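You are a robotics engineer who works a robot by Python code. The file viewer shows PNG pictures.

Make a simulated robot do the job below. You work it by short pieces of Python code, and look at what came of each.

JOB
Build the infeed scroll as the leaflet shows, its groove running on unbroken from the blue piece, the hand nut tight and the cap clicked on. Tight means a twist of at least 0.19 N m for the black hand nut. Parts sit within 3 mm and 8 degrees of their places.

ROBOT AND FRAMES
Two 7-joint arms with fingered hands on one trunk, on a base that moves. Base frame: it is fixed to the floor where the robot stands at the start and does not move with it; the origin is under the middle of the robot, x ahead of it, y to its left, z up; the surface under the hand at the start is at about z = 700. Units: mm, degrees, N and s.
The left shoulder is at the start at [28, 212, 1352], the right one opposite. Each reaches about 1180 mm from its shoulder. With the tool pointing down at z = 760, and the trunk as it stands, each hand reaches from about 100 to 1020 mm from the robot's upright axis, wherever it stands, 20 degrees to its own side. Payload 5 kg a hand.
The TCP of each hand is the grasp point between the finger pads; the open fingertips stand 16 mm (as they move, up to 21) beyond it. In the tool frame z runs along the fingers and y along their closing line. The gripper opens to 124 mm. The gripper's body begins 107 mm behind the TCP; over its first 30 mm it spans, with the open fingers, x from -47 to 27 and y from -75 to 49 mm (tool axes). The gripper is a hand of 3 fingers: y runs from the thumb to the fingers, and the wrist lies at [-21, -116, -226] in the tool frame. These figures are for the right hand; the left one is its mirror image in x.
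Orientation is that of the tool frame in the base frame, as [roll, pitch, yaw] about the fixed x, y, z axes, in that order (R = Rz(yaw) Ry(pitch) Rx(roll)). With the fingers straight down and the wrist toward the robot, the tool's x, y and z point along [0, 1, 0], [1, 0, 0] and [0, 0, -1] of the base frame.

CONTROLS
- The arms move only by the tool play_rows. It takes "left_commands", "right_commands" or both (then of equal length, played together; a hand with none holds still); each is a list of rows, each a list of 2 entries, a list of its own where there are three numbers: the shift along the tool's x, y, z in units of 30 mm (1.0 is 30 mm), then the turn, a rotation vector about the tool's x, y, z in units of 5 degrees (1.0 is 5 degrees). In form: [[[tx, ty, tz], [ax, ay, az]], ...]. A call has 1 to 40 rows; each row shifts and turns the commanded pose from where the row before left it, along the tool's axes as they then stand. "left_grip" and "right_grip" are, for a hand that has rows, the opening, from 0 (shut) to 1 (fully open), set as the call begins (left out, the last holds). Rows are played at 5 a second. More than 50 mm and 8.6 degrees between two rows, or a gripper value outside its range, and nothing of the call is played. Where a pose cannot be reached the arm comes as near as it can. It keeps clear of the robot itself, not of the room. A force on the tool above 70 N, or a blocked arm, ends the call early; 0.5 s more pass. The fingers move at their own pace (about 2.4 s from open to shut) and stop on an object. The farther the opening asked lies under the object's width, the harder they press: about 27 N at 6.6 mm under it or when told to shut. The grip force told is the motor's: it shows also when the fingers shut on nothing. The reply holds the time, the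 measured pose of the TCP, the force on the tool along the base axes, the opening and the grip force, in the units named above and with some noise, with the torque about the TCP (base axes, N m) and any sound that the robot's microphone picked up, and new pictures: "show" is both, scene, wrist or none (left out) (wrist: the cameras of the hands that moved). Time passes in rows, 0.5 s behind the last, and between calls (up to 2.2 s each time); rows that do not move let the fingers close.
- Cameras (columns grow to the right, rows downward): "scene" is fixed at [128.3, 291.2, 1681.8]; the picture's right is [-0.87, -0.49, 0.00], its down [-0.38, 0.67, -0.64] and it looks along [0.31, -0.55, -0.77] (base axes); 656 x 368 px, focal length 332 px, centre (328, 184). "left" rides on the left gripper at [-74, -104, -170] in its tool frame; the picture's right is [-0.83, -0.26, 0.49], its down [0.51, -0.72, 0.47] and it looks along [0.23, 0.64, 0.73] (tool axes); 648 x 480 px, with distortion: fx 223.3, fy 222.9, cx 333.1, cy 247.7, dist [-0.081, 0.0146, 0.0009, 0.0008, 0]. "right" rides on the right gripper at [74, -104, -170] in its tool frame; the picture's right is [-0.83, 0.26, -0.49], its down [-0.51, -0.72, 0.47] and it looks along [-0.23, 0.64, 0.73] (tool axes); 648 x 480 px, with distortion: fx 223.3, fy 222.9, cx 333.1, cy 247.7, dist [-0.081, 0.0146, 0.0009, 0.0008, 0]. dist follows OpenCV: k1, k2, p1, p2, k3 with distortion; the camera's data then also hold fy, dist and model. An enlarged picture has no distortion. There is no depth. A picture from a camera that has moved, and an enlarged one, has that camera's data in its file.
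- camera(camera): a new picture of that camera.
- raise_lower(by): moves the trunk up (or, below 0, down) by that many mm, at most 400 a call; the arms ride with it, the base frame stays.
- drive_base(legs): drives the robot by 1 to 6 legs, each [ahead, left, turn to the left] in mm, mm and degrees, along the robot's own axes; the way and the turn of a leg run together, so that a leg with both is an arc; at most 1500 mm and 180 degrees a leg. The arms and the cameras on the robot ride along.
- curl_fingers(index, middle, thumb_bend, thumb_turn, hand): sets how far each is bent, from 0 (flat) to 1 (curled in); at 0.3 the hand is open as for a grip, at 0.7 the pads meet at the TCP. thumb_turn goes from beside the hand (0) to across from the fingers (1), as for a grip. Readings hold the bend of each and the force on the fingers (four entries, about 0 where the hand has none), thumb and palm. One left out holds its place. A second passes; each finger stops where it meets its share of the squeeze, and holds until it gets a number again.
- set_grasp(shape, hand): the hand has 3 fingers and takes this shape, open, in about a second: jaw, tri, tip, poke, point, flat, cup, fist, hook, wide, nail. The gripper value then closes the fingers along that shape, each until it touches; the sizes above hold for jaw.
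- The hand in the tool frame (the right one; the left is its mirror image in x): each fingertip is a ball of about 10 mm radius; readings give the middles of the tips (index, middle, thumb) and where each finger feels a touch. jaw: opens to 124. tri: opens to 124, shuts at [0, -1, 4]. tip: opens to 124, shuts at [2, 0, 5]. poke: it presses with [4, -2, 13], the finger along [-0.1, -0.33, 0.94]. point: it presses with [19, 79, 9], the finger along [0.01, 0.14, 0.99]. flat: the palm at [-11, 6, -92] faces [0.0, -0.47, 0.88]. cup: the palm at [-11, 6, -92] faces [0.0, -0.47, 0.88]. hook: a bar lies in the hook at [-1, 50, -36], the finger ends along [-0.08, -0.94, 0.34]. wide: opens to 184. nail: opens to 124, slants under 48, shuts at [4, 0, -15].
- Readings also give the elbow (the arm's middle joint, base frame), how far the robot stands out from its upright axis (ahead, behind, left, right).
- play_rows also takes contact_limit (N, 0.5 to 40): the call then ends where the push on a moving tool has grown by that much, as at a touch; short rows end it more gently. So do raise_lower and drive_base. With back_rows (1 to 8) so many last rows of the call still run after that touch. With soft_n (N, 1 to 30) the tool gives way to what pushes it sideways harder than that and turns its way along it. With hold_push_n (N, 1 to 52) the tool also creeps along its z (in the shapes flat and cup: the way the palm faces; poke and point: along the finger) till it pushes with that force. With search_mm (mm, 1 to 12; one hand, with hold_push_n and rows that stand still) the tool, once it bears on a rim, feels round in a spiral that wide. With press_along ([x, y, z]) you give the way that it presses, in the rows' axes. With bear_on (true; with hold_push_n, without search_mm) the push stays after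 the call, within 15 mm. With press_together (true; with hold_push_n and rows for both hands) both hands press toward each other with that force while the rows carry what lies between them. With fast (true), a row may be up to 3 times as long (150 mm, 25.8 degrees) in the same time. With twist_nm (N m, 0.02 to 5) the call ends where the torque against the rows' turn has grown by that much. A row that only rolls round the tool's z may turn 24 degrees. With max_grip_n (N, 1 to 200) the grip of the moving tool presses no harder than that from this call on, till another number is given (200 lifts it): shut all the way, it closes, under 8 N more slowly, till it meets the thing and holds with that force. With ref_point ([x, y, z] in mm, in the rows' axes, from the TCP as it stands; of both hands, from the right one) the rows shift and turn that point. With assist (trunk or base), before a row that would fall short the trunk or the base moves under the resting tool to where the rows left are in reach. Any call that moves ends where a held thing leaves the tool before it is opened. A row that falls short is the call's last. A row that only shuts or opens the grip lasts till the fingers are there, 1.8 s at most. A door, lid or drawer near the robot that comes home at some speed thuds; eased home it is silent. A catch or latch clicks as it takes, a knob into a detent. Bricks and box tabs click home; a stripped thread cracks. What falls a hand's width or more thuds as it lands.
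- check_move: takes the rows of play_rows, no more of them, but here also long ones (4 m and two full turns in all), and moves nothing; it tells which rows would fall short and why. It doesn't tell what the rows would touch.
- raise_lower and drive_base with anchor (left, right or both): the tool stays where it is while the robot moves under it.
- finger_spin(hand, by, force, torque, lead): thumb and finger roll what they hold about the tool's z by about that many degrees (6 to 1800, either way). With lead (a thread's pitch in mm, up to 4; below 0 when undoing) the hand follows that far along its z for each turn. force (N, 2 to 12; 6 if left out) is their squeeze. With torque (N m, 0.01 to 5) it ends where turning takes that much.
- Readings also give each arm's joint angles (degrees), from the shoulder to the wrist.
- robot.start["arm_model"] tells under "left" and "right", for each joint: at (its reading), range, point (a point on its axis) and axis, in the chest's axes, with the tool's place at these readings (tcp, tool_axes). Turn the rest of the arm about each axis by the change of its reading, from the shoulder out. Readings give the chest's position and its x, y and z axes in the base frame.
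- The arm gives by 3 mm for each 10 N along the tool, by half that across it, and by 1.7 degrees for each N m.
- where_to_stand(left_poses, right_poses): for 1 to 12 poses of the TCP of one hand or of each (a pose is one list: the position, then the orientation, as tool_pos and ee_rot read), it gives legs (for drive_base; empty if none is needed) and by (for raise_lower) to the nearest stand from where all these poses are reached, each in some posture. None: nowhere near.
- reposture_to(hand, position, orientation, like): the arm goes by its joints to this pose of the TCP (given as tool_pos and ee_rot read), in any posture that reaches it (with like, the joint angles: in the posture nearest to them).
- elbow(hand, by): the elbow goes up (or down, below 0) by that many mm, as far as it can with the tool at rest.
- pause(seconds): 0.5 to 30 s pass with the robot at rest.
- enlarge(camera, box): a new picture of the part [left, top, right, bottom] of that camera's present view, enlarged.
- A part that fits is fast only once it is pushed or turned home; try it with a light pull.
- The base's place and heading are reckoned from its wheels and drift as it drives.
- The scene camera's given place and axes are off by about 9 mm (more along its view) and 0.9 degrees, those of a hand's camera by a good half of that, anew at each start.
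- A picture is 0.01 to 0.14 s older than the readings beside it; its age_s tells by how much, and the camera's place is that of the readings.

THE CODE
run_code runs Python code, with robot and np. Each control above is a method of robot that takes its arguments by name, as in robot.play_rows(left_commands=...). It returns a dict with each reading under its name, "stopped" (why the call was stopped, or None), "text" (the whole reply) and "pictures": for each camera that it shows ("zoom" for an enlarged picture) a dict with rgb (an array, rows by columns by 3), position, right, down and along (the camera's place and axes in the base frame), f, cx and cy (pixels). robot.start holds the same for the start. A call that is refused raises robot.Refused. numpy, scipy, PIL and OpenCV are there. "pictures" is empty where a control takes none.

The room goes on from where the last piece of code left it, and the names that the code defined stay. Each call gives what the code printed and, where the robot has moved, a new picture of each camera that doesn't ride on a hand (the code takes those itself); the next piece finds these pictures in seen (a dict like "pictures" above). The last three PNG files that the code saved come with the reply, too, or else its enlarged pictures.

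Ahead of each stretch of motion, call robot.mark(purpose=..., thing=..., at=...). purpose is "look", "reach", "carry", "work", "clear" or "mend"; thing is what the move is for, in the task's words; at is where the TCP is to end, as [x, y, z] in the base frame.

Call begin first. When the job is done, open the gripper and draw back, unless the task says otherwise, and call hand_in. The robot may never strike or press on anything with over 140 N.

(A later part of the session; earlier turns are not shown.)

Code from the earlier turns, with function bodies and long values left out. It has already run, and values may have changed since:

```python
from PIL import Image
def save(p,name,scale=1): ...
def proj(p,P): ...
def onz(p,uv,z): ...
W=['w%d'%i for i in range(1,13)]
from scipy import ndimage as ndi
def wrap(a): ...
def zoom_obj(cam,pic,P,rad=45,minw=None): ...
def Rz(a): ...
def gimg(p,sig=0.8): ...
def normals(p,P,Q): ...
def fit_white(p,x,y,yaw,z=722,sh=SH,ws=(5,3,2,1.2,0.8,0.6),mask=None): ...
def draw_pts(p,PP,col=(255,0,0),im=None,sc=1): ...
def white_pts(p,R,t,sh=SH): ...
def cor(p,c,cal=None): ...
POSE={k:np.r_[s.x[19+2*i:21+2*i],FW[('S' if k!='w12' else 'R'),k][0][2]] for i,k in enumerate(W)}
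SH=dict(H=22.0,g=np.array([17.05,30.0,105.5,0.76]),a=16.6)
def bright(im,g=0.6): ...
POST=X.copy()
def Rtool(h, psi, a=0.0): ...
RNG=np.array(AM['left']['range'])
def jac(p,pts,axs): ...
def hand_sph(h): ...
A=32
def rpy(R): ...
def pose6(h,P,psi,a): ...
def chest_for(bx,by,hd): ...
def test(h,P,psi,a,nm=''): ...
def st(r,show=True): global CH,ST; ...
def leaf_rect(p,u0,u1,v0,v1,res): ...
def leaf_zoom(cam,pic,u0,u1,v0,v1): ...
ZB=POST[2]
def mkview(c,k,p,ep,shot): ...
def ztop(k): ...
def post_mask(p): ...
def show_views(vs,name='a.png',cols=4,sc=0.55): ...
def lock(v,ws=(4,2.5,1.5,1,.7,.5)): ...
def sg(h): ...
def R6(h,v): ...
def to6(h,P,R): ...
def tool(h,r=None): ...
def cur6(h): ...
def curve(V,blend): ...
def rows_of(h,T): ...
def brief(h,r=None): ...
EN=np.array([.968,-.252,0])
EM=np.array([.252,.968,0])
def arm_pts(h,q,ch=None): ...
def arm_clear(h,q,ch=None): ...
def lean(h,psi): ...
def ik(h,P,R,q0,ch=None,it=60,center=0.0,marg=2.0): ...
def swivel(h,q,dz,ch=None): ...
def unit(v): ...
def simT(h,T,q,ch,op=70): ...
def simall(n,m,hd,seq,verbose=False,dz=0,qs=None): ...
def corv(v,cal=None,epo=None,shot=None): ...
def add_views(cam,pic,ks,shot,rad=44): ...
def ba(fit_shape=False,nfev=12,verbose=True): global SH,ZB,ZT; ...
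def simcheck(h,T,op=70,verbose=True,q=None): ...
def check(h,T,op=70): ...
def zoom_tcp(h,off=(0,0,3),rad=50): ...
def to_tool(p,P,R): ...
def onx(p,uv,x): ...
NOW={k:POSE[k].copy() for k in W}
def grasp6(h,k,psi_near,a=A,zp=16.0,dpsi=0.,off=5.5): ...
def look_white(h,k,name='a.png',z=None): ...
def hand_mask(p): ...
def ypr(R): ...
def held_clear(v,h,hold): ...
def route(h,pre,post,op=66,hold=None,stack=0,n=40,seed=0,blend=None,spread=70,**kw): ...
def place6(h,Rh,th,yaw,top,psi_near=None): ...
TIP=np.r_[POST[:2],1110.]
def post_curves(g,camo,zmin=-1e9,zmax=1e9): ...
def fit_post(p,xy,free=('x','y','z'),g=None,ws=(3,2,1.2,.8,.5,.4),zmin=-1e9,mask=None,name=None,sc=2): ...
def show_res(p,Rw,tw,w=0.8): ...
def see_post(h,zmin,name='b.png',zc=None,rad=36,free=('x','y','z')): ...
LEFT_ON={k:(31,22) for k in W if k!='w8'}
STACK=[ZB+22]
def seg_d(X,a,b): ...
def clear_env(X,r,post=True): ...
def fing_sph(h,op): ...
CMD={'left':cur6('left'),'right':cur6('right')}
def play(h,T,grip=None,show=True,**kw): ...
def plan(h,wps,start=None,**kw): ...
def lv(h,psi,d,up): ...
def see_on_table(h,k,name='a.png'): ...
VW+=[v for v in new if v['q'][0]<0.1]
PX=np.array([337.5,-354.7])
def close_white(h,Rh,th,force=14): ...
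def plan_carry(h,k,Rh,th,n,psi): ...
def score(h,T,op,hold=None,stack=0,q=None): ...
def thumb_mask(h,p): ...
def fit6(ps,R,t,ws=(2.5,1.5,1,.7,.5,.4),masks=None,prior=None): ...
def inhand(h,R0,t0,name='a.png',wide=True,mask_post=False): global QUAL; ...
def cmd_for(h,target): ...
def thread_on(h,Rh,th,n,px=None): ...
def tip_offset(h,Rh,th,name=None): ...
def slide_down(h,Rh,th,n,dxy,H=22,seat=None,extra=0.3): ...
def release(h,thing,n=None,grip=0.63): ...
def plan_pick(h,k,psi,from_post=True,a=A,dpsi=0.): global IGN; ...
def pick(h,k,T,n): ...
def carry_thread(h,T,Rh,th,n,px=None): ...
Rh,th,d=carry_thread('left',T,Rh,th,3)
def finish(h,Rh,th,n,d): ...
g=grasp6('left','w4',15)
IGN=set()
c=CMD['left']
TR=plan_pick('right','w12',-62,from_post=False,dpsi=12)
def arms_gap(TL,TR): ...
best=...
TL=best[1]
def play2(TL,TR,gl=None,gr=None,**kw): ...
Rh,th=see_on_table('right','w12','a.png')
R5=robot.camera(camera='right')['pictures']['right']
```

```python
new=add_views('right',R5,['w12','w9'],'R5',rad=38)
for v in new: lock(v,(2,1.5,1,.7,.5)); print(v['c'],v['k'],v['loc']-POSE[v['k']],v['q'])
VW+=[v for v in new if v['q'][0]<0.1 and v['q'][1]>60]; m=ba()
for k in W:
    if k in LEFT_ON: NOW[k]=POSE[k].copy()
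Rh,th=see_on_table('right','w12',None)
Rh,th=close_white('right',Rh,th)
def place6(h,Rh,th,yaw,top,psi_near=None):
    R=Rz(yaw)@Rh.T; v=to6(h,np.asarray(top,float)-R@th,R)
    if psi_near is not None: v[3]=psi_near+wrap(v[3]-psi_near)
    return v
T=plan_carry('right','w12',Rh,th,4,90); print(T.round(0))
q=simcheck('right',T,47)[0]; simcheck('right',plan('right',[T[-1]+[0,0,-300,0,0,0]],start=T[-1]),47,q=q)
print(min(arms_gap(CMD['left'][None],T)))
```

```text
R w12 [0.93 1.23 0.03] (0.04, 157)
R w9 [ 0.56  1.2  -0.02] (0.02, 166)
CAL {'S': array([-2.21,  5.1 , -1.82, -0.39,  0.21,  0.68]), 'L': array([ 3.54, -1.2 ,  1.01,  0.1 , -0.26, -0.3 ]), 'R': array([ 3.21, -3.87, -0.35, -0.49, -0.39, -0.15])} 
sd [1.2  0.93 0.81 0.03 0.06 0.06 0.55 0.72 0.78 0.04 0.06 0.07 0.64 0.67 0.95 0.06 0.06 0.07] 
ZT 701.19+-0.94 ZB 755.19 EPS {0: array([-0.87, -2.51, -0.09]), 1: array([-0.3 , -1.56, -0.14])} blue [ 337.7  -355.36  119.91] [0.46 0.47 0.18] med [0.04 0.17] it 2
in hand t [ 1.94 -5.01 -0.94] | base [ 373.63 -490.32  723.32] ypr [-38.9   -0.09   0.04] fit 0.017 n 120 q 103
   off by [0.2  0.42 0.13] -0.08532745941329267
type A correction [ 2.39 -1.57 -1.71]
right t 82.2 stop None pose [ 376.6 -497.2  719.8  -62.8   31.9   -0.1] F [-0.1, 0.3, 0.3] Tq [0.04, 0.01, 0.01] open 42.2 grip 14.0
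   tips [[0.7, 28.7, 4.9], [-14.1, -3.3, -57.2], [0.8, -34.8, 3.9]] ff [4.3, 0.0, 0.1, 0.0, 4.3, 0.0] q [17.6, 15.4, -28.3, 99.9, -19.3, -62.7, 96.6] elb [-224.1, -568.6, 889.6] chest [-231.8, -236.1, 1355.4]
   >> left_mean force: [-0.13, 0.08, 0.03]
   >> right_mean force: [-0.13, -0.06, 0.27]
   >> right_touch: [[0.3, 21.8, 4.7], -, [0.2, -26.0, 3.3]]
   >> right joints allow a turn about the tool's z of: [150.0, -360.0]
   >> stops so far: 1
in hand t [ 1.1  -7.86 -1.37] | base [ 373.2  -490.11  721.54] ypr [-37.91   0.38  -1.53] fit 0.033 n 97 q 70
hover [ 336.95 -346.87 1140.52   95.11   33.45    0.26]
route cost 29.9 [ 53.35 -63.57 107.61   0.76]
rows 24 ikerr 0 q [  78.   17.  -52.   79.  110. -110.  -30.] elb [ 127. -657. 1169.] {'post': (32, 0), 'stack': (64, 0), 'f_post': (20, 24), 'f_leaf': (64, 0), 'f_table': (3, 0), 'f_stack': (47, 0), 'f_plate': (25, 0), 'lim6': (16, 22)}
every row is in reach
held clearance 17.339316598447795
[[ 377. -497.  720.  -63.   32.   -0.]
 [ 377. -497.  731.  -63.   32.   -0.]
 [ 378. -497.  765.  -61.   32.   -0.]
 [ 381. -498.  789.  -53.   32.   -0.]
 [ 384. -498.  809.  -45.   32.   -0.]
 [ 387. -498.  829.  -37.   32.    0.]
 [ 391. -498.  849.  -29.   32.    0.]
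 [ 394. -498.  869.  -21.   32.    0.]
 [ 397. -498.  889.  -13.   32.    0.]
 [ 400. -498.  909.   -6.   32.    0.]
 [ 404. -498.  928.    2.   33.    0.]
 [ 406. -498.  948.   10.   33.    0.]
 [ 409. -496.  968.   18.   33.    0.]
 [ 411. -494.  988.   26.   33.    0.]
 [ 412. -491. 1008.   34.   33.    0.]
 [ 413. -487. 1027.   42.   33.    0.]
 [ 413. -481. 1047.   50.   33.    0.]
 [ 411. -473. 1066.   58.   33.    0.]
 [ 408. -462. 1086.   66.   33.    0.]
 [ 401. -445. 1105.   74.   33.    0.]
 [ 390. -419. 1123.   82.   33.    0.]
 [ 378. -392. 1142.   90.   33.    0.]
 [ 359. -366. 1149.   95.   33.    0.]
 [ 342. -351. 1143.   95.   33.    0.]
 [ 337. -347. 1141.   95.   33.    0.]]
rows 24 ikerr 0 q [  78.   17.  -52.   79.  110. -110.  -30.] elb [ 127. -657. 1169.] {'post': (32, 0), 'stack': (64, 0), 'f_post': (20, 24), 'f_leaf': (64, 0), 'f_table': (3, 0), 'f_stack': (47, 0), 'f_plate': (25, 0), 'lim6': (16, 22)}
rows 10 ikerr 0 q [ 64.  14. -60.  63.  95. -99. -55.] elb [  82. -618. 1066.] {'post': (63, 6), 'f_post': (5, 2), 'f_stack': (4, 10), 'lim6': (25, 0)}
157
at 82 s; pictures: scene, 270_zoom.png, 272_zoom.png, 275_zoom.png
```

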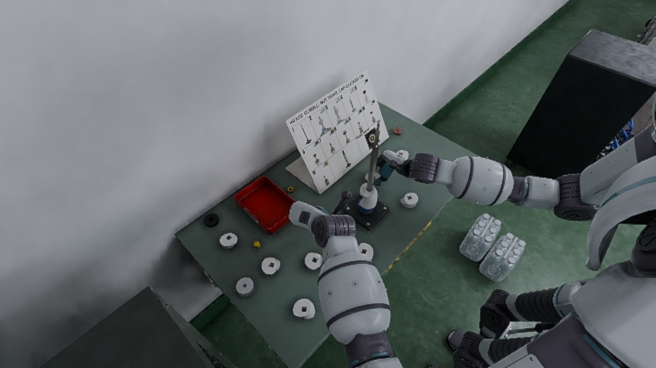

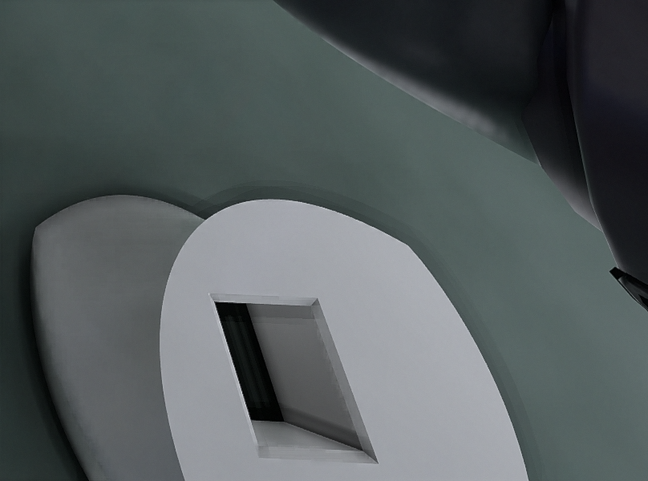

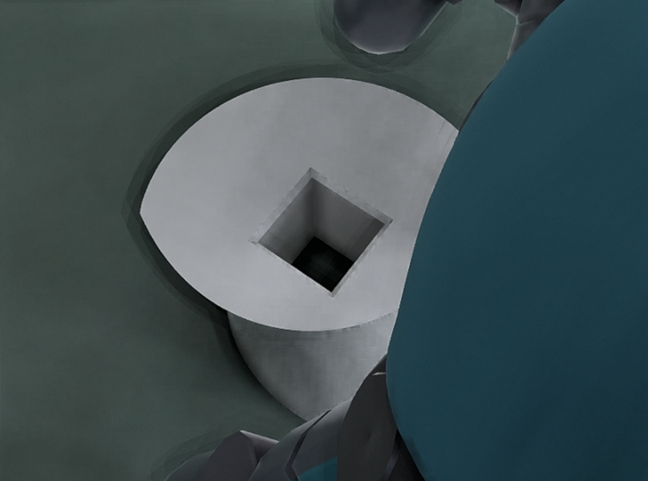

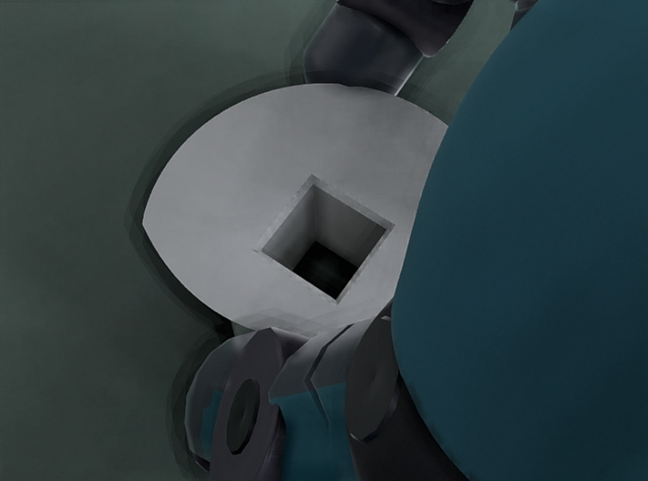

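```python
robot.mark(purpose='carry',thing='white scroll piece 4',at=[337.,-347.,float(ZB+88-5)])
r=play('right',T); assert not r['stopped']
Rh,th=inhand('right',Rh,th,'a.png')
def see_stack(h,n,name='b.png'):
    c=h[0].upper(); pic=robot.camera(camera=h)['pictures'][h]; z=ZB+22*n
    z_=zoom_obj(h,cor(pic,c),[*POST[:2],z],45); p=cor(z_,c)
    a,b=proj(p,[[*POST[:2],z],[*POST[:2],z+120]]); d=unit(b-a); ppm=p['f']/np.dot(np.r_[POST[:2],z]-p['position'],p['along'])
    mk=lambda uv: ~((np.abs((uv-a)@[-d[1],d[0]])<14*ppm)&((uv-a)@d>0))
    u=fit_white(p,*POST[:2],120+90*n,z=z,sh=SH,ws=(3,2,1.2,.8,.5),mask=mk); print('stack top seen at',u)
    if name: Image.fromarray(bright(draw_pts(p,white_pts(p,Rz(u[0][2]),np.r_[u[0][:2],z]),sc=1.2),.8)).save(name)
    return u
see_stack('right',3)
R6p=robot.camera(camera='right')['pictures']['right']; save(R6p,'c.png',2)
```

```text
right t 87.4 stop None pose [ 338.2 -347.9 1141.4   95.4   33.3    0.1] F [0.1, -0.1, -0.5] Tq [-0.01, 0.02, 0.0] open 42.1 grip 13.9
   tips [[0.2, 27.6, 5.5], [-12.3, -4.4, -70.9], [0.4, -33.7, 3.2]] ff [13.2, 0.0, 0.0, 0.1, 12.9, 0.0] q [85.3, 21.0, -64.9, 79.3, 118.6, -102.0, -34.1] elb [130.6, -691.4, 1224.0] chest [-231.6, -236.1, 1355.3]
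   >> right_touch: [[1.6, 21.4, 3.9], -, [0.0, -25.6, 2.4]]
   >> right joints allow a turn about the tool's z of: [210.0, -50.0]
   >> stops so far: 1
in hand t [-0.89 -7.91 -1.8 ] | base [ 340.68 -355.61 1142.42] ypr [120.6   -0.24   0.68] fit 0.030 n 90 q 66
stack top seen at (array([ 339.05, -357.45,  389.64]), 0.03098457726125371, 139)
at 87 s; pictures: scene, a.png, b.png, c.png
```

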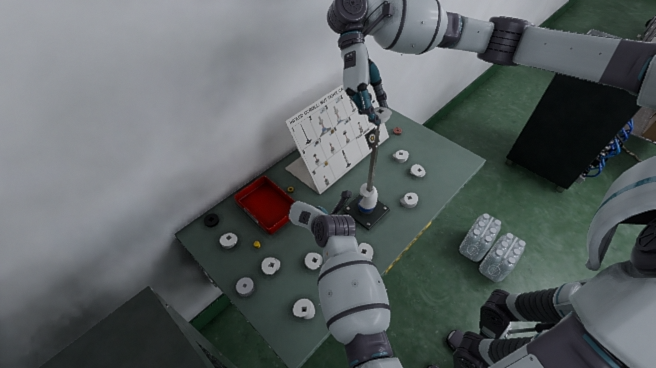

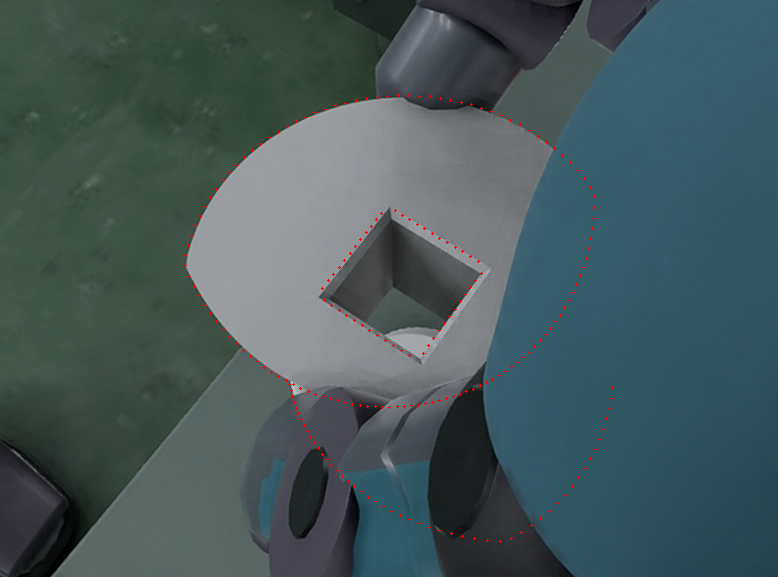

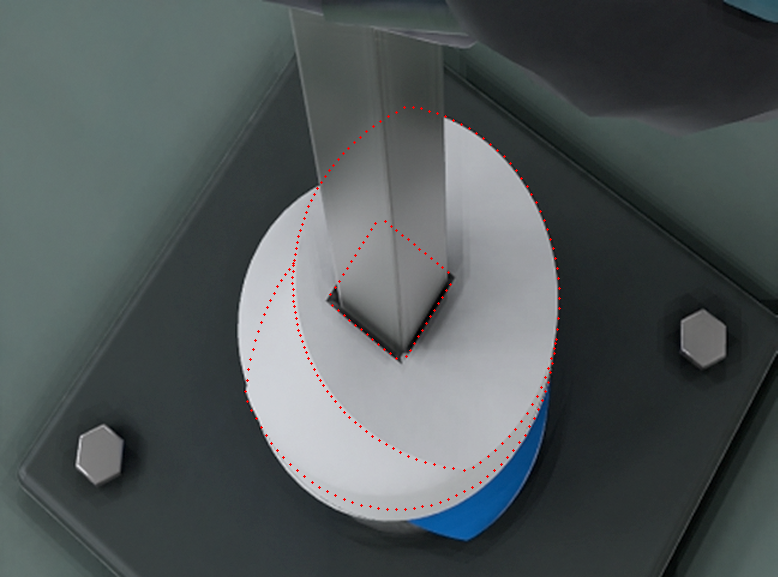

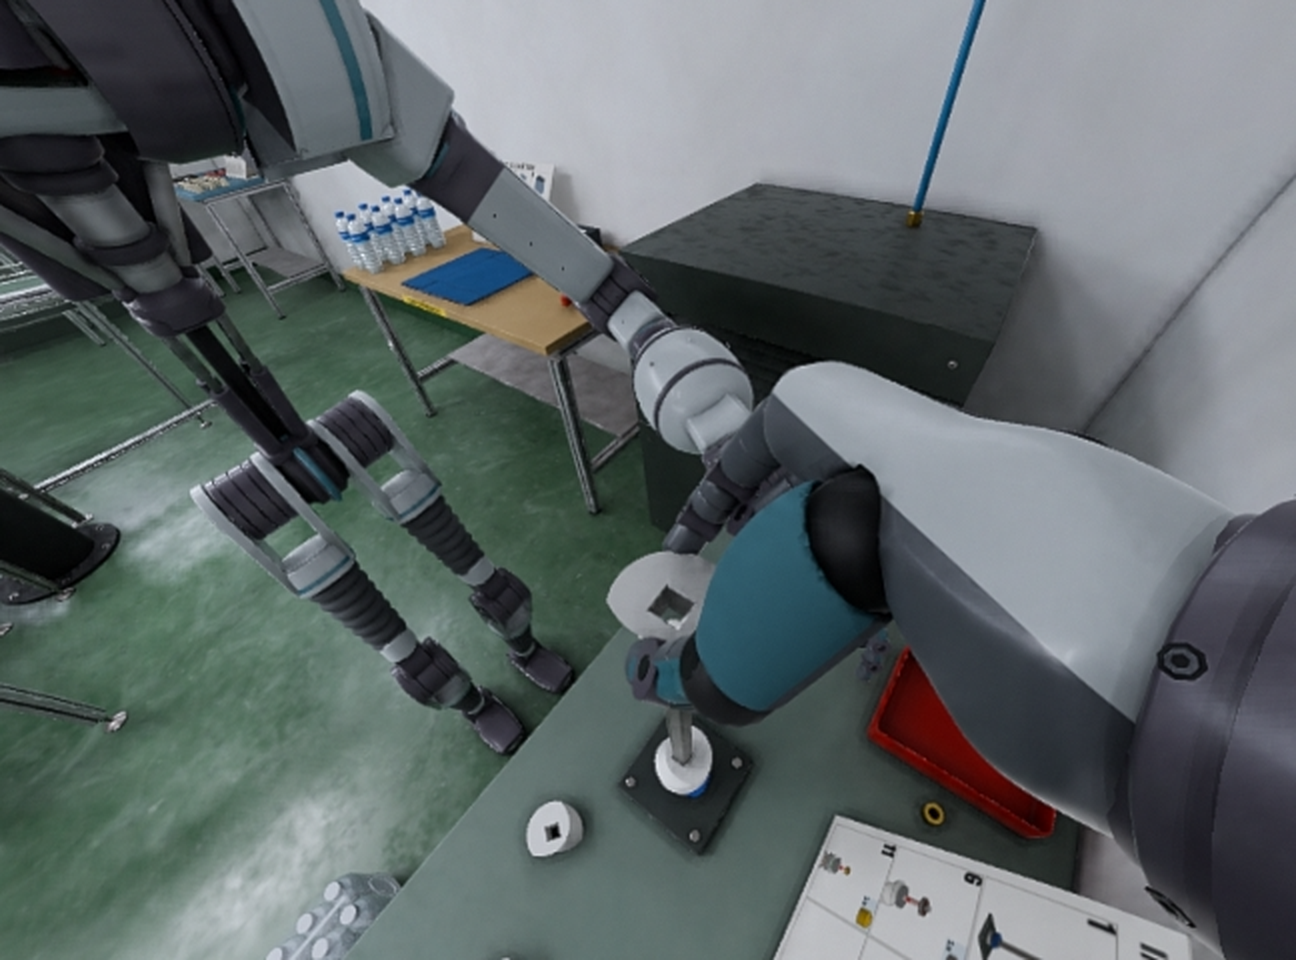

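```python
print('cabinet corners (n,m)',onz(cor(R6p,'R'),np.array([[622,250],[757,184],[1037,228]])/2,997)@np.c_[EN,EM])
PXR=np.array([338.7,-356.3])
Rh,th=thread_on('right',Rh,th,4,PXR)
d,p=tip_offset('right',Rh,th,'b.png')
```

```text
cabinet corners (n,m) [[-174.91  397.83]
 [-173.22  992.45]
 [ 524.66  995.2 ]]
correction [-1.91 -0.67 -5.14 -0.35 -0.72 -0.08]
right t 90.1 stop None pose [ 334.6 -348.1 1088.9   95.1   33.1   -0.2] F [0.2, 0.4, -0.5] Tq [0.02, 0.02, 0.01] open 42.1 grip 13.9
   tips [[0.2, 27.6, 5.5], [-12.3, -4.4, -70.9], [0.4, -33.7, 3.2]] ff [13.0, 0.0, 0.0, 0.0, 13.0, 0.0] q [81.9, 21.6, -66.2, 79.2, 116.0, -99.6, -37.1] elb [116.7, -690.6, 1200.4] chest [-232.0, -236.0, 1357.8]
   >> right_touch: [[1.4, 21.2, 3.8], -, [0.2, -25.6, 2.8]]
   >> right joints allow a turn about the tool's z of: [220.0, -60.0]
   >> stops so far: 1
in hand t [-2.19 -8.03 -4.2 ] | base [ 339.42 -355.74 1091.2 ] ypr [120.25  -0.75   0.18] fit 0.035 n 63 q 51
post fit {'x': np.float64(338.98), 'y': np.float64(-355.35)} med 0.045 n 18
post - hole [-0.44  0.4 ]
at 90 s; pictures: scene, a.png, b.png
```

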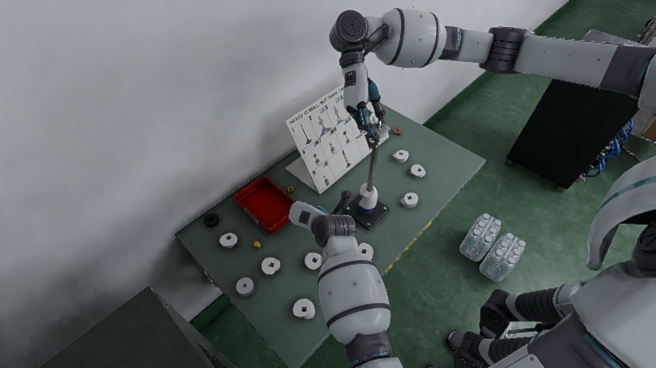

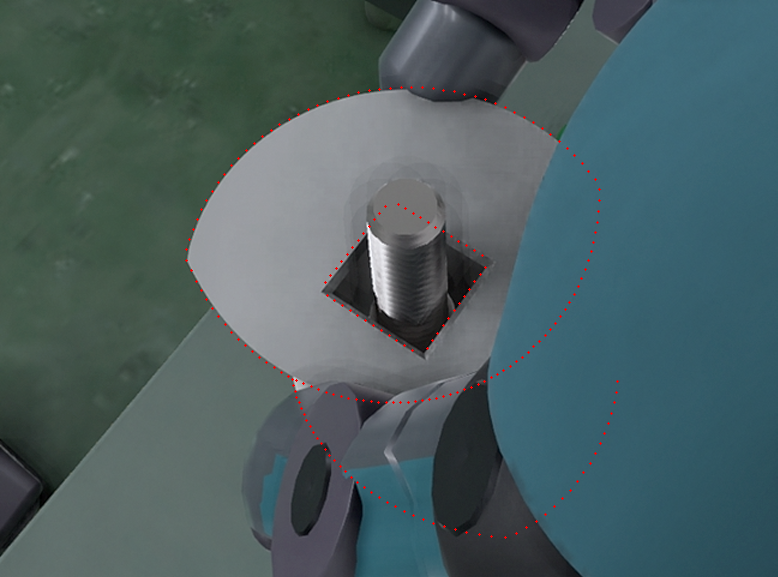

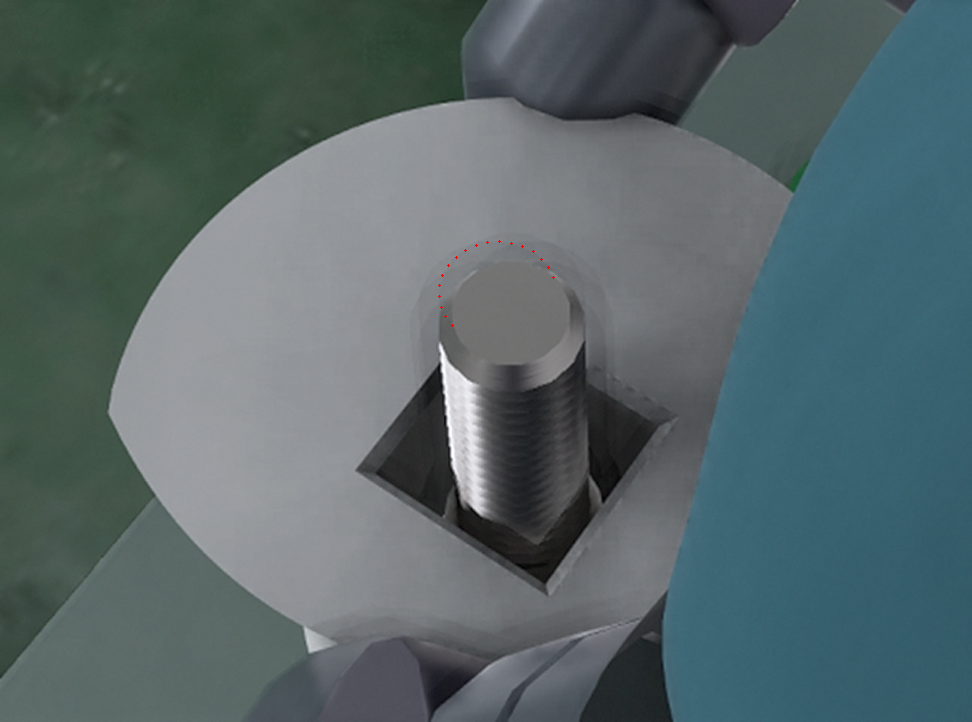

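```python
def find_tip(p,xy,rng=4.0,z=None):
    z=TIP[2] if z is None else z
    G=gimg(p); gy,gx=np.gradient(G.mean(2)); ph=np.radians(np.arange(0,360,9.)); best=None
    def sc(x,y):
        tot=0
        for r,zz,wt in((3.96,z,1.0),(5.0,z-1.3,0.5)):
            P=np.c_[x+r*np.cos(ph),y+r*np.sin(ph),0*ph+zz]; Q=np.c_[x+r*np.cos(ph+.01),y+r*np.sin(ph+.01),0*ph+zz]
            uv,n=normals(p,P,Q); g=ndi.map_coordinates(gx,uv.T[::-1],order=1)*n[:,0]+ndi.map_coordinates(gy,uv.T[::-1],order=1)*n[:,1]
            tot+=wt*np.sqrt(np.minimum(np.abs(g),12)).sum()
        return tot
    c=np.array(xy,float)
    for r,stp in((rng,0.2),(0.2,0.04)):
        a=np.arange(-r,r+1e-6,stp); S=np.array([[sc(c[0]+i,c[1]+j) for j in a] for i in a]); i,j=np.unravel_index(S.argmax(),S.shape); c=c+[a[i],a[j]]
    return c,S.max()
def tip_offset(h,Rh,th,name=None,px=None):
    P,R=tool(h); top=R@th+P; c=h[0].upper(); pic=robot.camera(camera=h)['pictures'][h]
    p=cor(zoom_obj(h,cor(pic,c),[*PX,TIP[2]-8],25),c); xy,s=find_tip(p,top[:2] if px is None else px,3.0)
    ph=np.radians(np.arange(0,360,12.))
    if name: Image.fromarray(bright(draw_pts(p,np.c_[xy[0]+3.96*np.cos(ph),xy[1]+3.96*np.sin(ph),0*ph+TIP[2]],sc=1.2),.8)).save(name)
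    d=xy-top[:2]; print('post',xy,'score %.0f'%s,'post - hole',d); return d,xy
d,p=tip_offset('right',Rh,th,'b.png')
assert np.linalg.norm(d)<2.5
finish('right',Rh,th,4,d)
T=plan_pick('right','w9',-41); print(T.round(0))
```

```text
post [ 340.54 -356.78] score 124 post - hole [ 1.12 -1.04]
rows 18 ikerr 0 q [ 70.  17. -73.  63. 106. -92. -56.] elb [  96. -644. 1105.] {'post': (64, 10), 'f_post': (6, 0), 'f_stack': (4, 18)}
right t 93.8 stop None pose [ 335.6 -348.3  840.9   95.1   33.1   -0.2] F [-1.0, 0.3, 0.2] Tq [-0.01, 0.03, -0.01] open 40.4 grip 13.8
   tips [[0.2, 27.6, 5.5], [-13.0, -2.7, -70.9], [1.8, -33.5, 2.8]] ff [12.7, 0.1, 0.0, 0.0, 12.3, 0.0] q [70.0, 16.7, -72.5, 63.3, 105.5, -92.1, -56.4] elb [94.5, -645.6, 1100.7] chest [-231.7, -236.0, 1357.5]
   >> right_touch: [[0.7, 22.0, 4.7], -, [-0.1, -25.9, 3.1]]
   >> right joints allow a turn about the tool's z of: [230.0, -50.0]
   >> stops so far: 1
in hand t [-1.39 -7.55 -3.46] | base [ 339.3  -355.56  843.02] ypr [119.69   0.33   0.64] fit 0.018 n 66 q 56
seat error -0.2 yaw error -0.3
opened 80.3 [0.1, 0.0, 0.1, 0.0, 0.0, 0.0] 95.4
grasp [ 215.28 -464.27  719.94  -39.95   32.      0.  ]
route cost 24.5 [21.12 -6.3  -7.45  0.79]
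rows 23 ikerr 0 q [ 10.  40. -42. 117. -10. -51. 100.] elb [-332. -728.  971.] {'post': (64, 0), 'leaf': (64, 3), 'f_post': (13, 0), 'f_table': (4, 23), 'f_stack': (2, 0)}
every row is in reach
[[ 336. -349.  841.   95.   33.   -0.]
 [ 346. -348.  846.   95.   33.   -0.]
 [ 375. -345.  860.   95.   33.   -0.]
 [ 393. -348.  867.   89.   33.   -0.]
 [ 387. -354.  863.   81.   33.   -0.]
 [ 381. -360.  858.   73.   33.   -0.]
 [ 375. -365.  854.   65.   33.   -0.]
 [ 369. -371.  849.   58.   33.   -0.]
 [ 363. -377.  845.   50.   33.   -0.]
 [ 357. -383.  840.   42.   33.   -0.]
 [ 351. -389.  836.   34.   32.   -0.]
 [ 344. -395.  831.   26.   32.   -0.]
 [ 337. -402.  826.   19.   32.   -0.]
 [ 328. -409.  821.   11.   32.   -0.]
 [ 318. -417.  815.    3.   32.   -0.]
 [ 307. -425.  809.   -5.   32.   -0.]
 [ 293. -435.  802.  -13.   32.   -0.]
 [ 274. -446.  793.  -20.   32.   -0.]
 [ 245. -463.  782.  -28.   32.   -0.]
 [ 213. -480.  770.  -35.   32.   -0.]
 [ 199. -484.  751.  -40.   32.   -0.]
 [ 208. -473.  734.  -40.   32.    0.]
 [ 213. -466.  724.  -40.   32.    0.]
 [ 215. -464.  721.  -40.   32.    0.]]
at 95 s; pictures: scene, b.png, a.png
```

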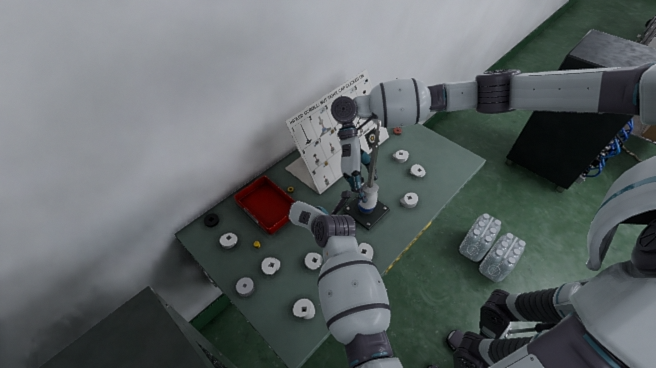

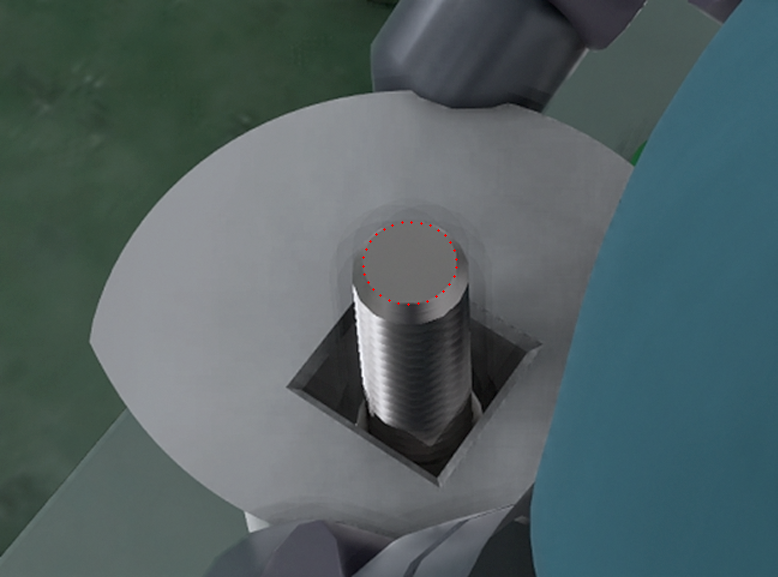

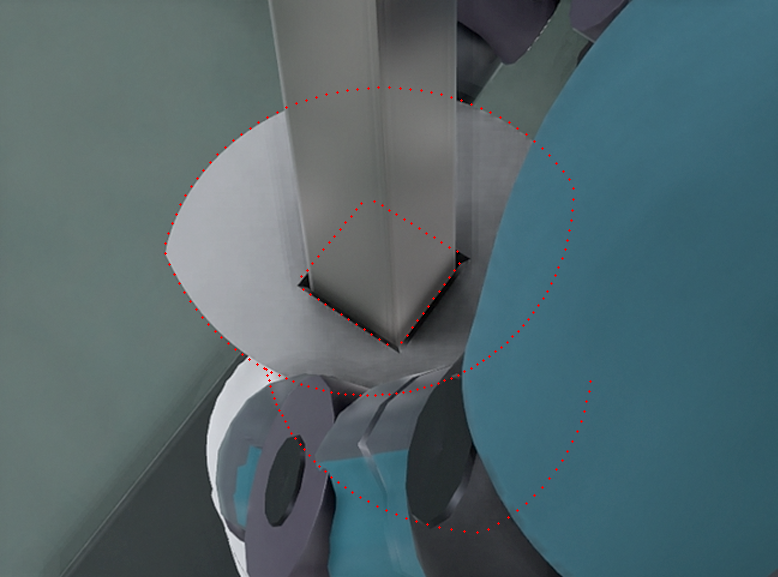

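```python
def simrows(h,T,op,q=None):
    q=np.array(ST[h+'_joint angles'] if q is None else q,float); out=[]
    for v in T:
        R=R6(h,v); q,e=ik(h,v[:3],R,q,it=10)
        d=arm_clear(h,q); S=fing_sph(h,op); d.update({'f_'+k:x for k,x in clear_env(S[:,:3]@R.T+v[:3],S[:,3]).items()})
        mm=np.minimum(q-RNG[:,0],RNG[:,1]-q); d['lim%d'%(mm.argmin()+1)]=mm.min()*5; d['sing']=abs(q[5])*5; d['_e']=e; out.append(d)
    return out,q
NEED={'f_table':-5,'cab':45,'f_cab':45,'post':40,'stack':35,'f_post':32,'f_stack':28,'sing':50,'f_leaf':25}
def midworst(rows,a=3,b=3):
    w={}
    for d in rows[a:len(rows)-b]:
        for k,x in d.items():
            if k!='_e': w[k]=min(w.get(k,1e9),x)
    return w
def score(h,T,op,hold=None,stack=0,q=None):
    rows,q=simrows(h,T,op,q); c=len(T)+2*max(d['_e'] for d in rows)
    for k,x in midworst(rows).items():
        c+=max(0,NEED.get(k,18 if k.startswith('f_') else 30)-x)*(0.3 if k.startswith(('lim','sing')) else 1)
    if hold is not None:
        TT=np.vstack([T[:-2],(T[:-3]+T[1:-2])/2]); c+=2*max(0,14-min(held_clear(v,h,hold)['held'] for v in TT))
    return c
def check(h,T,op=70):
    o=simcheck(h,T,op); print('  mid-way',{k:int(x) for k,x in midworst(simrows(h,T,op)[0]).items() if x<50})
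    r=robot.check_move(**{h+'_commands':rows_of(h,T)[:40]}); print(r['text'].split('\n'+h+' fingertips')[0]); assert 'every row is in reach' in r['text']; return o
def plan_pick(h,k,psi,from_post=True,a=A,dpsi=0.):
    global IGN
    g=grasp6(h,k,psi,a=a,dpsi=dpsi); IGN={k}; c=CMD[h]; print('grasp',g)
    T=route(h,[c+lv(h,c[3],80,35)] if from_post else [],[g+lv(h,g[3],36,42),g+[0,0,1,0,0,0]],op=78,blend=([30] if from_post else [])+[400,25],eout=5,n=60); check(h,T,78)
    return T
ZT=700.7; ZB=754.7; STACK[0]=ZB+88
T=plan_pick('right','w9',-41); print(T.round(0))
```

```text
grasp [ 215.28 -464.27  719.46  -39.95   32.      0.  ]
route cost 24.6 [ 49.81 -18.55  -5.23   0.68]
rows 23 ikerr 0 q [ 10.  40. -42. 116. -11. -51. 100.] elb [-333. -728.  971.] {'post': (64, 0), 'leaf': (52, 3), 'f_post': (13, 0), 'f_table': (4, 23), 'f_stack': (2, 0)}
  mid-way {'f_post': 49, 'f_table': 34, 'f_stack': 28}
every row is in reach
[[ 336. -349.  841.   95.   33.   -0.]
 [ 346. -348.  846.   95.   33.   -0.]
 [ 377. -345.  859.   95.   33.   -0.]
 [ 412. -345.  873.   92.   33.   -0.]
 [ 408. -353.  868.   84.   33.   -0.]
 [ 403. -361.  863.   76.   33.   -0.]
 [ 397. -369.  858.   68.   33.   -0.]
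 [ 392. -377.  852.   60.   33.   -0.]
 [ 387. -385.  847.   52.   33.   -0.]
 [ 381. -393.  841.   44.   33.   -0.]
 [ 374. -402.  836.   36.   32.   -0.]
 [ 367. -410.  830.   28.   32.   -0.]
 [ 357. -419.  824.   20.   32.   -0.]
 [ 346. -427.  817.   12.   32.   -0.]
 [ 333. -436.  811.    4.   32.   -0.]
 [ 316. -445.  803.   -4.   32.   -0.]
 [ 295. -455.  795.  -12.   32.   -0.]
 [ 268. -465.  786.  -20.   32.   -0.]
 [ 238. -476.  776.  -28.   32.   -0.]
 [ 211. -485.  768.  -35.   32.   -0.]
 [ 199. -484.  751.  -40.   32.   -0.]
 [ 208. -473.  734.  -40.   32.    0.]
 [ 213. -467.  724.  -40.   32.    0.]
 [ 215. -464.  720.  -40.   32.    0.]]
at 95 s; pictures: scene
```

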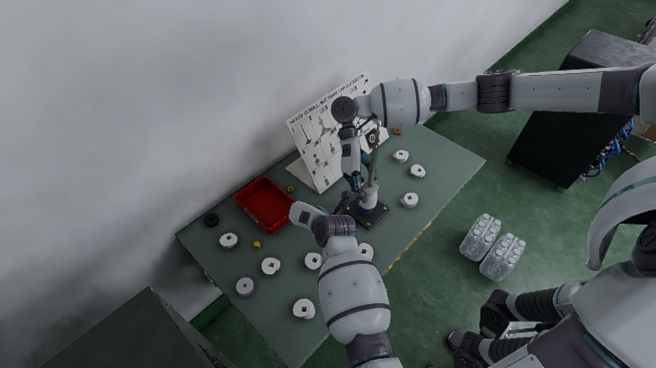

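```python
gap=min(arms_gap(CMD['left'][None],T)); print('gap',gap); assert gap>40
Rh,th=pick('right','w9',T,5)
T=plan_carry('right','w9',Rh,th,5,-7); print(T.round(0)); print(min(arms_gap(CMD['left'][None],T)))
q=simcheck('right',T,47,False)[0]; simcheck('right',plan('right',[T[-1]+[0,0,-280,0,0,0]],start=T[-1]),47,q=q)
```

```text
gap 67
right t 100.5 stop None pose [ 217.9 -465.1  720.8  -40.    31.9   -0.2] F [-0.1, -0.5, -0.4] Tq [-0.02, 0.02, 0.01] open 80.8 grip 0.0
   tips [[-0.2, 49.1, 4.7], [-13.0, -5.3, -56.9], [0.2, -49.9, 3.9]] ff [0.0, 0.0, 0.1, 0.1, 0.0, 0.0] q [8.4, 39.0, -39.8, 116.4, -9.9, -50.8, 97.7] elb [-337.2, -720.1, 965.7] chest [-232.2, -235.8, 1358.1]
   >> right joints allow a turn about the tool's z of: [100.0, -320.0]
   >> stops so far: 1
in hand t [ 0.1   4.06 -2.84] | base [ 220.09 -468.79  723.28] ypr [176.02  -0.12   0.01] fit 0.025 n 116 q 88
   off by [-0.21 -1.95  0.58] -0.02741799580383031
type B correction [-1.86  0.05 -1.08]
right t 102.3 stop None pose [ 213.5 -464.1  720.   -40.    31.9   -0.2] F [0.5, 0.2, 0.5] Tq [0.0, 0.0, -0.01] open 41.5 grip 6.4
   tips [[1.1, 31.4, 5.8], [-13.0, -5.3, -56.9], [-0.2, -34.4, 4.0]] ff [1.9, 0.0, 0.0, 0.0, 1.7, 0.1] q [8.7, 39.5, -40.3, 116.6, -10.3, -50.9, 98.5] elb [-337.0, -725.1, 966.5] chest [-231.9, -235.9, 1355.4]
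   >> left_mean force: [-0.05, 0.02, 0.08]
   >> right_mean force: [0.12, -0.04, 0.0]
   >> right_touch: [[0.3, 22.9, 5.5], -, [-0.3, -25.0, 4.2]]
   >> right joints allow a turn about the tool's z of: [100.0, -320.0]
   >> stops so far: 1
in hand t [ 2.41  7.68 -3.46] | base [ 219.5  -468.87  724.23] ypr [176.     0.12   0.04] fit 0.023 n 117 q 89
hover [ 329.84 -354.13 1138.09   -5.88   31.86   -0.05]
route cost 16.0 [ 50.53   2.36 174.34   0.62]
rows 14 ikerr 0 q [ 57.  35. -40. 128.  49. -81.  68.] elb [ -35. -767. 1077.] {'f_post': (18, 14), 'f_table': (3, 0), 'lim4': (46, 8)}
  mid-way {'lim4': 46}
every row is in reach
held clearance 17.618495424221464
[[ 214. -464.  720.  -40.   32.   -0.]
 [ 214. -464.  731.  -40.   32.   -0.]
 [ 216. -464.  764.  -40.   32.   -0.]
 [ 226. -460.  808.  -38.   32.   -0.]
 [ 239. -456.  851.  -35.   32.   -0.]
 [ 251. -452.  894.  -33.   32.   -0.]
 [ 264. -447.  937.  -30.   32.   -0.]
 [ 276. -443.  979.  -28.   32.   -0.]
 [ 288. -438. 1022.  -25.   32.   -0.]
 [ 301. -432. 1065.  -22.   32.   -0.]
 [ 313. -425. 1108.  -18.   32.   -0.]
 [ 323. -411. 1143.  -12.   32.   -0.]
 [ 327. -383. 1147.   -6.   32.   -0.]
 [ 329. -361. 1140.   -6.   32.   -0.]
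 [ 330. -354. 1138.   -6.   32.   -0.]]
194
rows 9 ikerr 0 q [ 36.  36. -48. 114.  32. -53.  59.] elb [-153. -741.  989.] {'f_post': (7, 2), 'f_stack': (1, 9)}
at 102 s; pictures: scene, b.png
```

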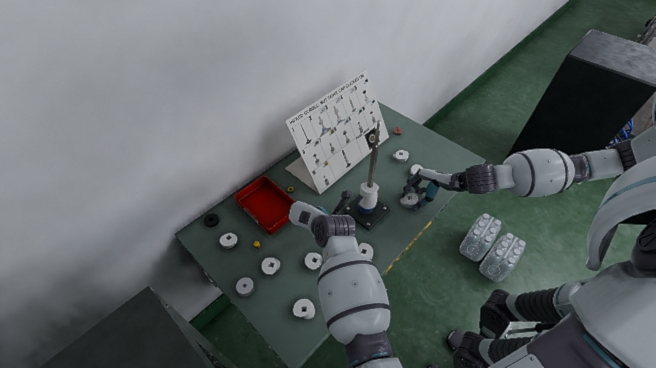

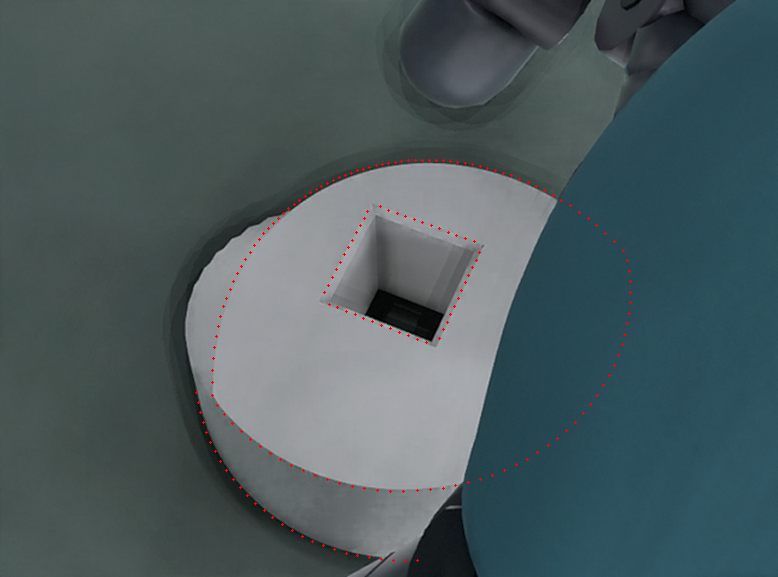

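```python
def carry_thread(h,T,Rh,th,n,px=None):
    robot.mark(purpose='carry',thing='white scroll piece %d'%n,at=[float(T[-1][0]),float(T[-1][1]),float(ZB+22*n-5)])
    if ST[h+'_finger forces'][0]<2.5: T=np.vstack([T[:1],T])
    r=play(h,T); assert not r['stopped']
    R2,t2=inhand(h,Rh,th,None); assert QUAL>40 and np.linalg.norm(t2-th)<6
    u=see_stack(h,n-1,'c.png')
    if px is None:
        assert u[1]<0.08 and np.linalg.norm(u[0][:2]-POST[:2])<4
        px=0.7*u[0][:2]+0.3*POST[:2]+[0.3,0.5]
    print('aim',px)
    R3,t3=thread_on(h,R2,t2,n,px)
    d,p=tip_offset(h,R3,t3,'b.png')
    return R3,t3,d
Rh,th,d=carry_thread('right',T,Rh,th,5)
```

```text
right t 105.7 stop None pose [ 328.9 -355.5 1141.    -5.8   32.1   -0.1] F [-0.2, -0.6, 0.2] Tq [-0.04, 0.01, 0.03] open 38.4 grip 13.7
   tips [[1.2, 29.3, 5.0], [-13.2, -2.8, -70.4], [0.1, -32.3, 4.1]] ff [13.2, 0.1, 0.0, 0.0, 13.2, 0.0] q [56.6, 34.9, -39.6, 128.4, 48.7, -81.4, 67.5] elb [-35.0, -765.8, 1075.9] chest [-232.2, -235.9, 1355.7]
   >> right_touch: [[1.4, 23.1, 4.4], -, [0.2, -25.0, 4.1]]
   >> right joints allow a turn about the tool's z of: [100.0, -230.0]
   >> stops so far: 1
in hand t [ 2.68  6.2  -2.83] | base [ 335.14 -355.37 1144.83] ypr [-149.64    1.39    0.55] fit 0.021 n 113 q 90
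stack top seen at (array([ 339.02, -358.23,  480.02]), 0.050070981799179584, 136)
aim [ 338.93 -356.87]
correction [ 3.69 -1.5  -7.37 -1.05 -0.39  1.7 ]
right t 108.4 stop None pose [ 332.7 -356.4 1086.4   -6.7   31.8    1.4] F [0.3, 0.1, -0.2] Tq [0.06, -0.02, -0.01] open 39.7 grip 13.5
   tips [[1.2, 29.3, 5.0], [-12.7, -2.4, -70.9], [1.1, -33.3, 2.3]] ff [13.7, 0.0, 0.1, 0.0, 13.8, 0.1] q [52.8, 35.9, -41.9, 126.3, 46.1, -76.9, 65.8] elb [-61.3, -766.2, 1057.7] chest [-232.1, -235.8, 1355.8]
   >> right_touch: [[1.7, 23.2, 3.8], -, [1.3, -25.3, 3.2]]
   >> right joints allow a turn about the tool's z of: [100.0, -230.0]
   >> stops so far: 1
in hand t [ 1.54  6.38 -3.22] | base [ 339.08 -357.46 1089.81] ypr [-150.87   -0.73   -1.07] fit 0.019 n 88 q 72
post [ 338.52 -358.5 ] score 192 post - hole [-0.56 -1.04]
at 108 s; pictures: scene, c.png, a.png, b.png
```

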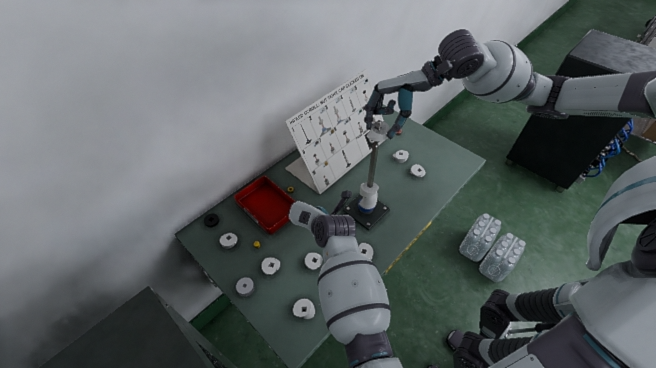

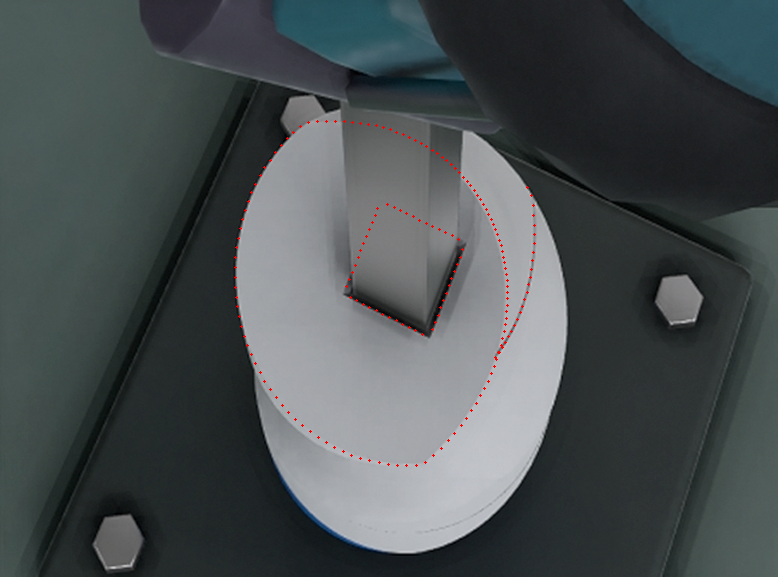

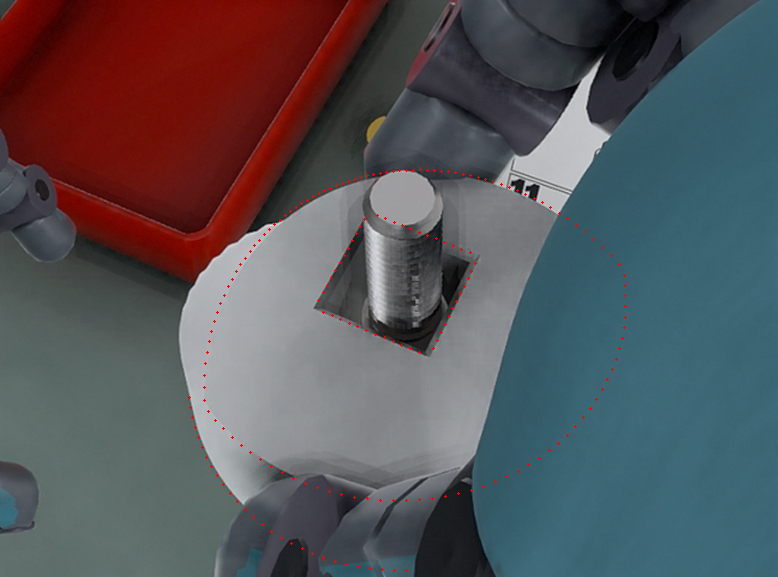

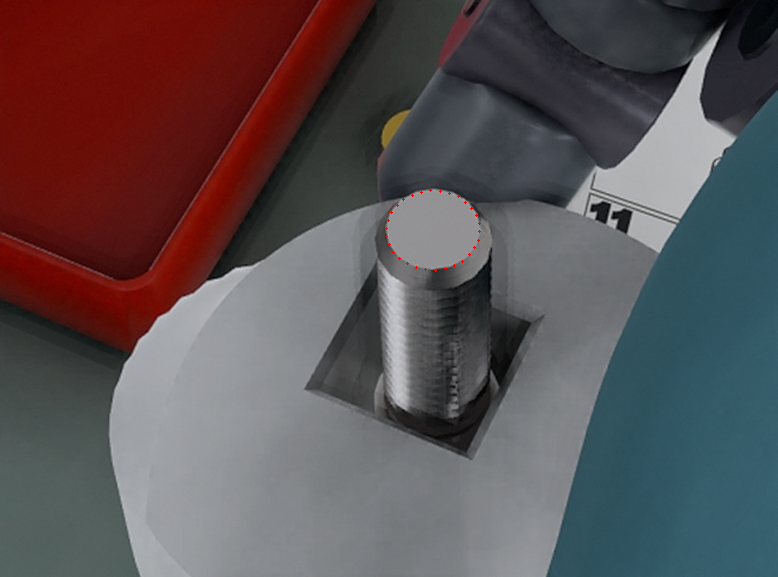

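```python
finish('right',Rh,th,5,d)
g=grasp6('right','w10',-15); IGN=set(); c=CMD['right']
TR=plan('right',[c+lv('right',c[3],80,30),g+lv('right',g[3],50,90)],blend=60); check('right',TR,78)
TL=plan_pick('left','w4',15,from_post=False); print(TL.round(0)); print(min(arms_gap(TL,TR)))
```

```text
rows 17 ikerr 0 q [ 37.  36. -48. 114.  33. -55.  59.] elb [-147. -741.  992.] {'f_post': (10, 0), 'f_stack': (2, 16)}
right t 111.8 stop None pose [ 332.1 -359.5  860.4   -6.6   31.8    1.3] F [0.0, 0.2, 0.6] Tq [0.03, -0.02, -0.01] open 39.6 grip 14.1
   tips [[1.2, 29.3, 5.0], [-12.7, -2.4, -70.9], [-0.5, -33.0, 4.2]] ff [13.6, 0.1, 0.1, 0.0, 13.2, 0.0] q [37.0, 35.9, -48.2, 113.5, 33.4, -54.5, 58.3] elb [-146.6, -740.4, 992.6] chest [-232.9, -235.9, 1356.8]
   >> right_touch: [[0.1, 22.9, 4.4], -, [0.3, -25.2, 2.6]]
   >> right joints allow a turn about the tool's z of: [120.0, -40.0]
   >> stops so far: 1
in hand t [ 4.69  6.11 -3.3 ] | base [ 338.51 -357.9   865.56] ypr [-149.91    0.18    0.03] fit 0.018 n 79 q 65
seat error 0.9 yaw error 0.1
opened 80.8 [0.0, 0.0, 0.0, 0.0, 0.0, 0.0] 113.4
rows 11 ikerr 0 q [ 23.  68. -42. 109.  60. -23.  43.] elb [-312. -883. 1158.] {'f_post': (14, 0), 'f_stack': (5, 0)}
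  mid-way {'f_stack': 47}
every row is in reach
grasp [400.58 -90.   719.46  15.86  32.     0.  ]
route cost 23.9 [ 12.57  -7.29 -12.99   0.49]
rows 8 ikerr 0 q [  8.  46. -25. 105.  10. -38.  85.] elb [ -80.  285. 1005.] {'cab': (30, 5), 'f_table': (4, 8), 'f_tray': (52, 0), 'f_w2': (25, 8), 'f_green': (15, 7)}
  mid-way {'cab': 30, 'f_table': 35, 'f_w2': 39, 'f_green': 30}
every row is in reach
[[ 460. -200.  790.   10.   32.    0.]
 [ 456. -191.  786.   10.   32.    0.]
 [ 445. -161.  774.   12.   32.    0.]
 [ 428. -121.  764.   13.   32.    0.]
 [ 408.  -85.  762.   15.   32.    0.]
 [ 394.  -65.  752.   16.   32.    0.]
 [ 397.  -79.  734.   16.   32.    0.]
 [ 400.  -87.  724.   16.   32.    0.]
 [ 401.  -90.  720.   16.   32.    0.]]
140
at 113 s; pictures: scene, a.png
```

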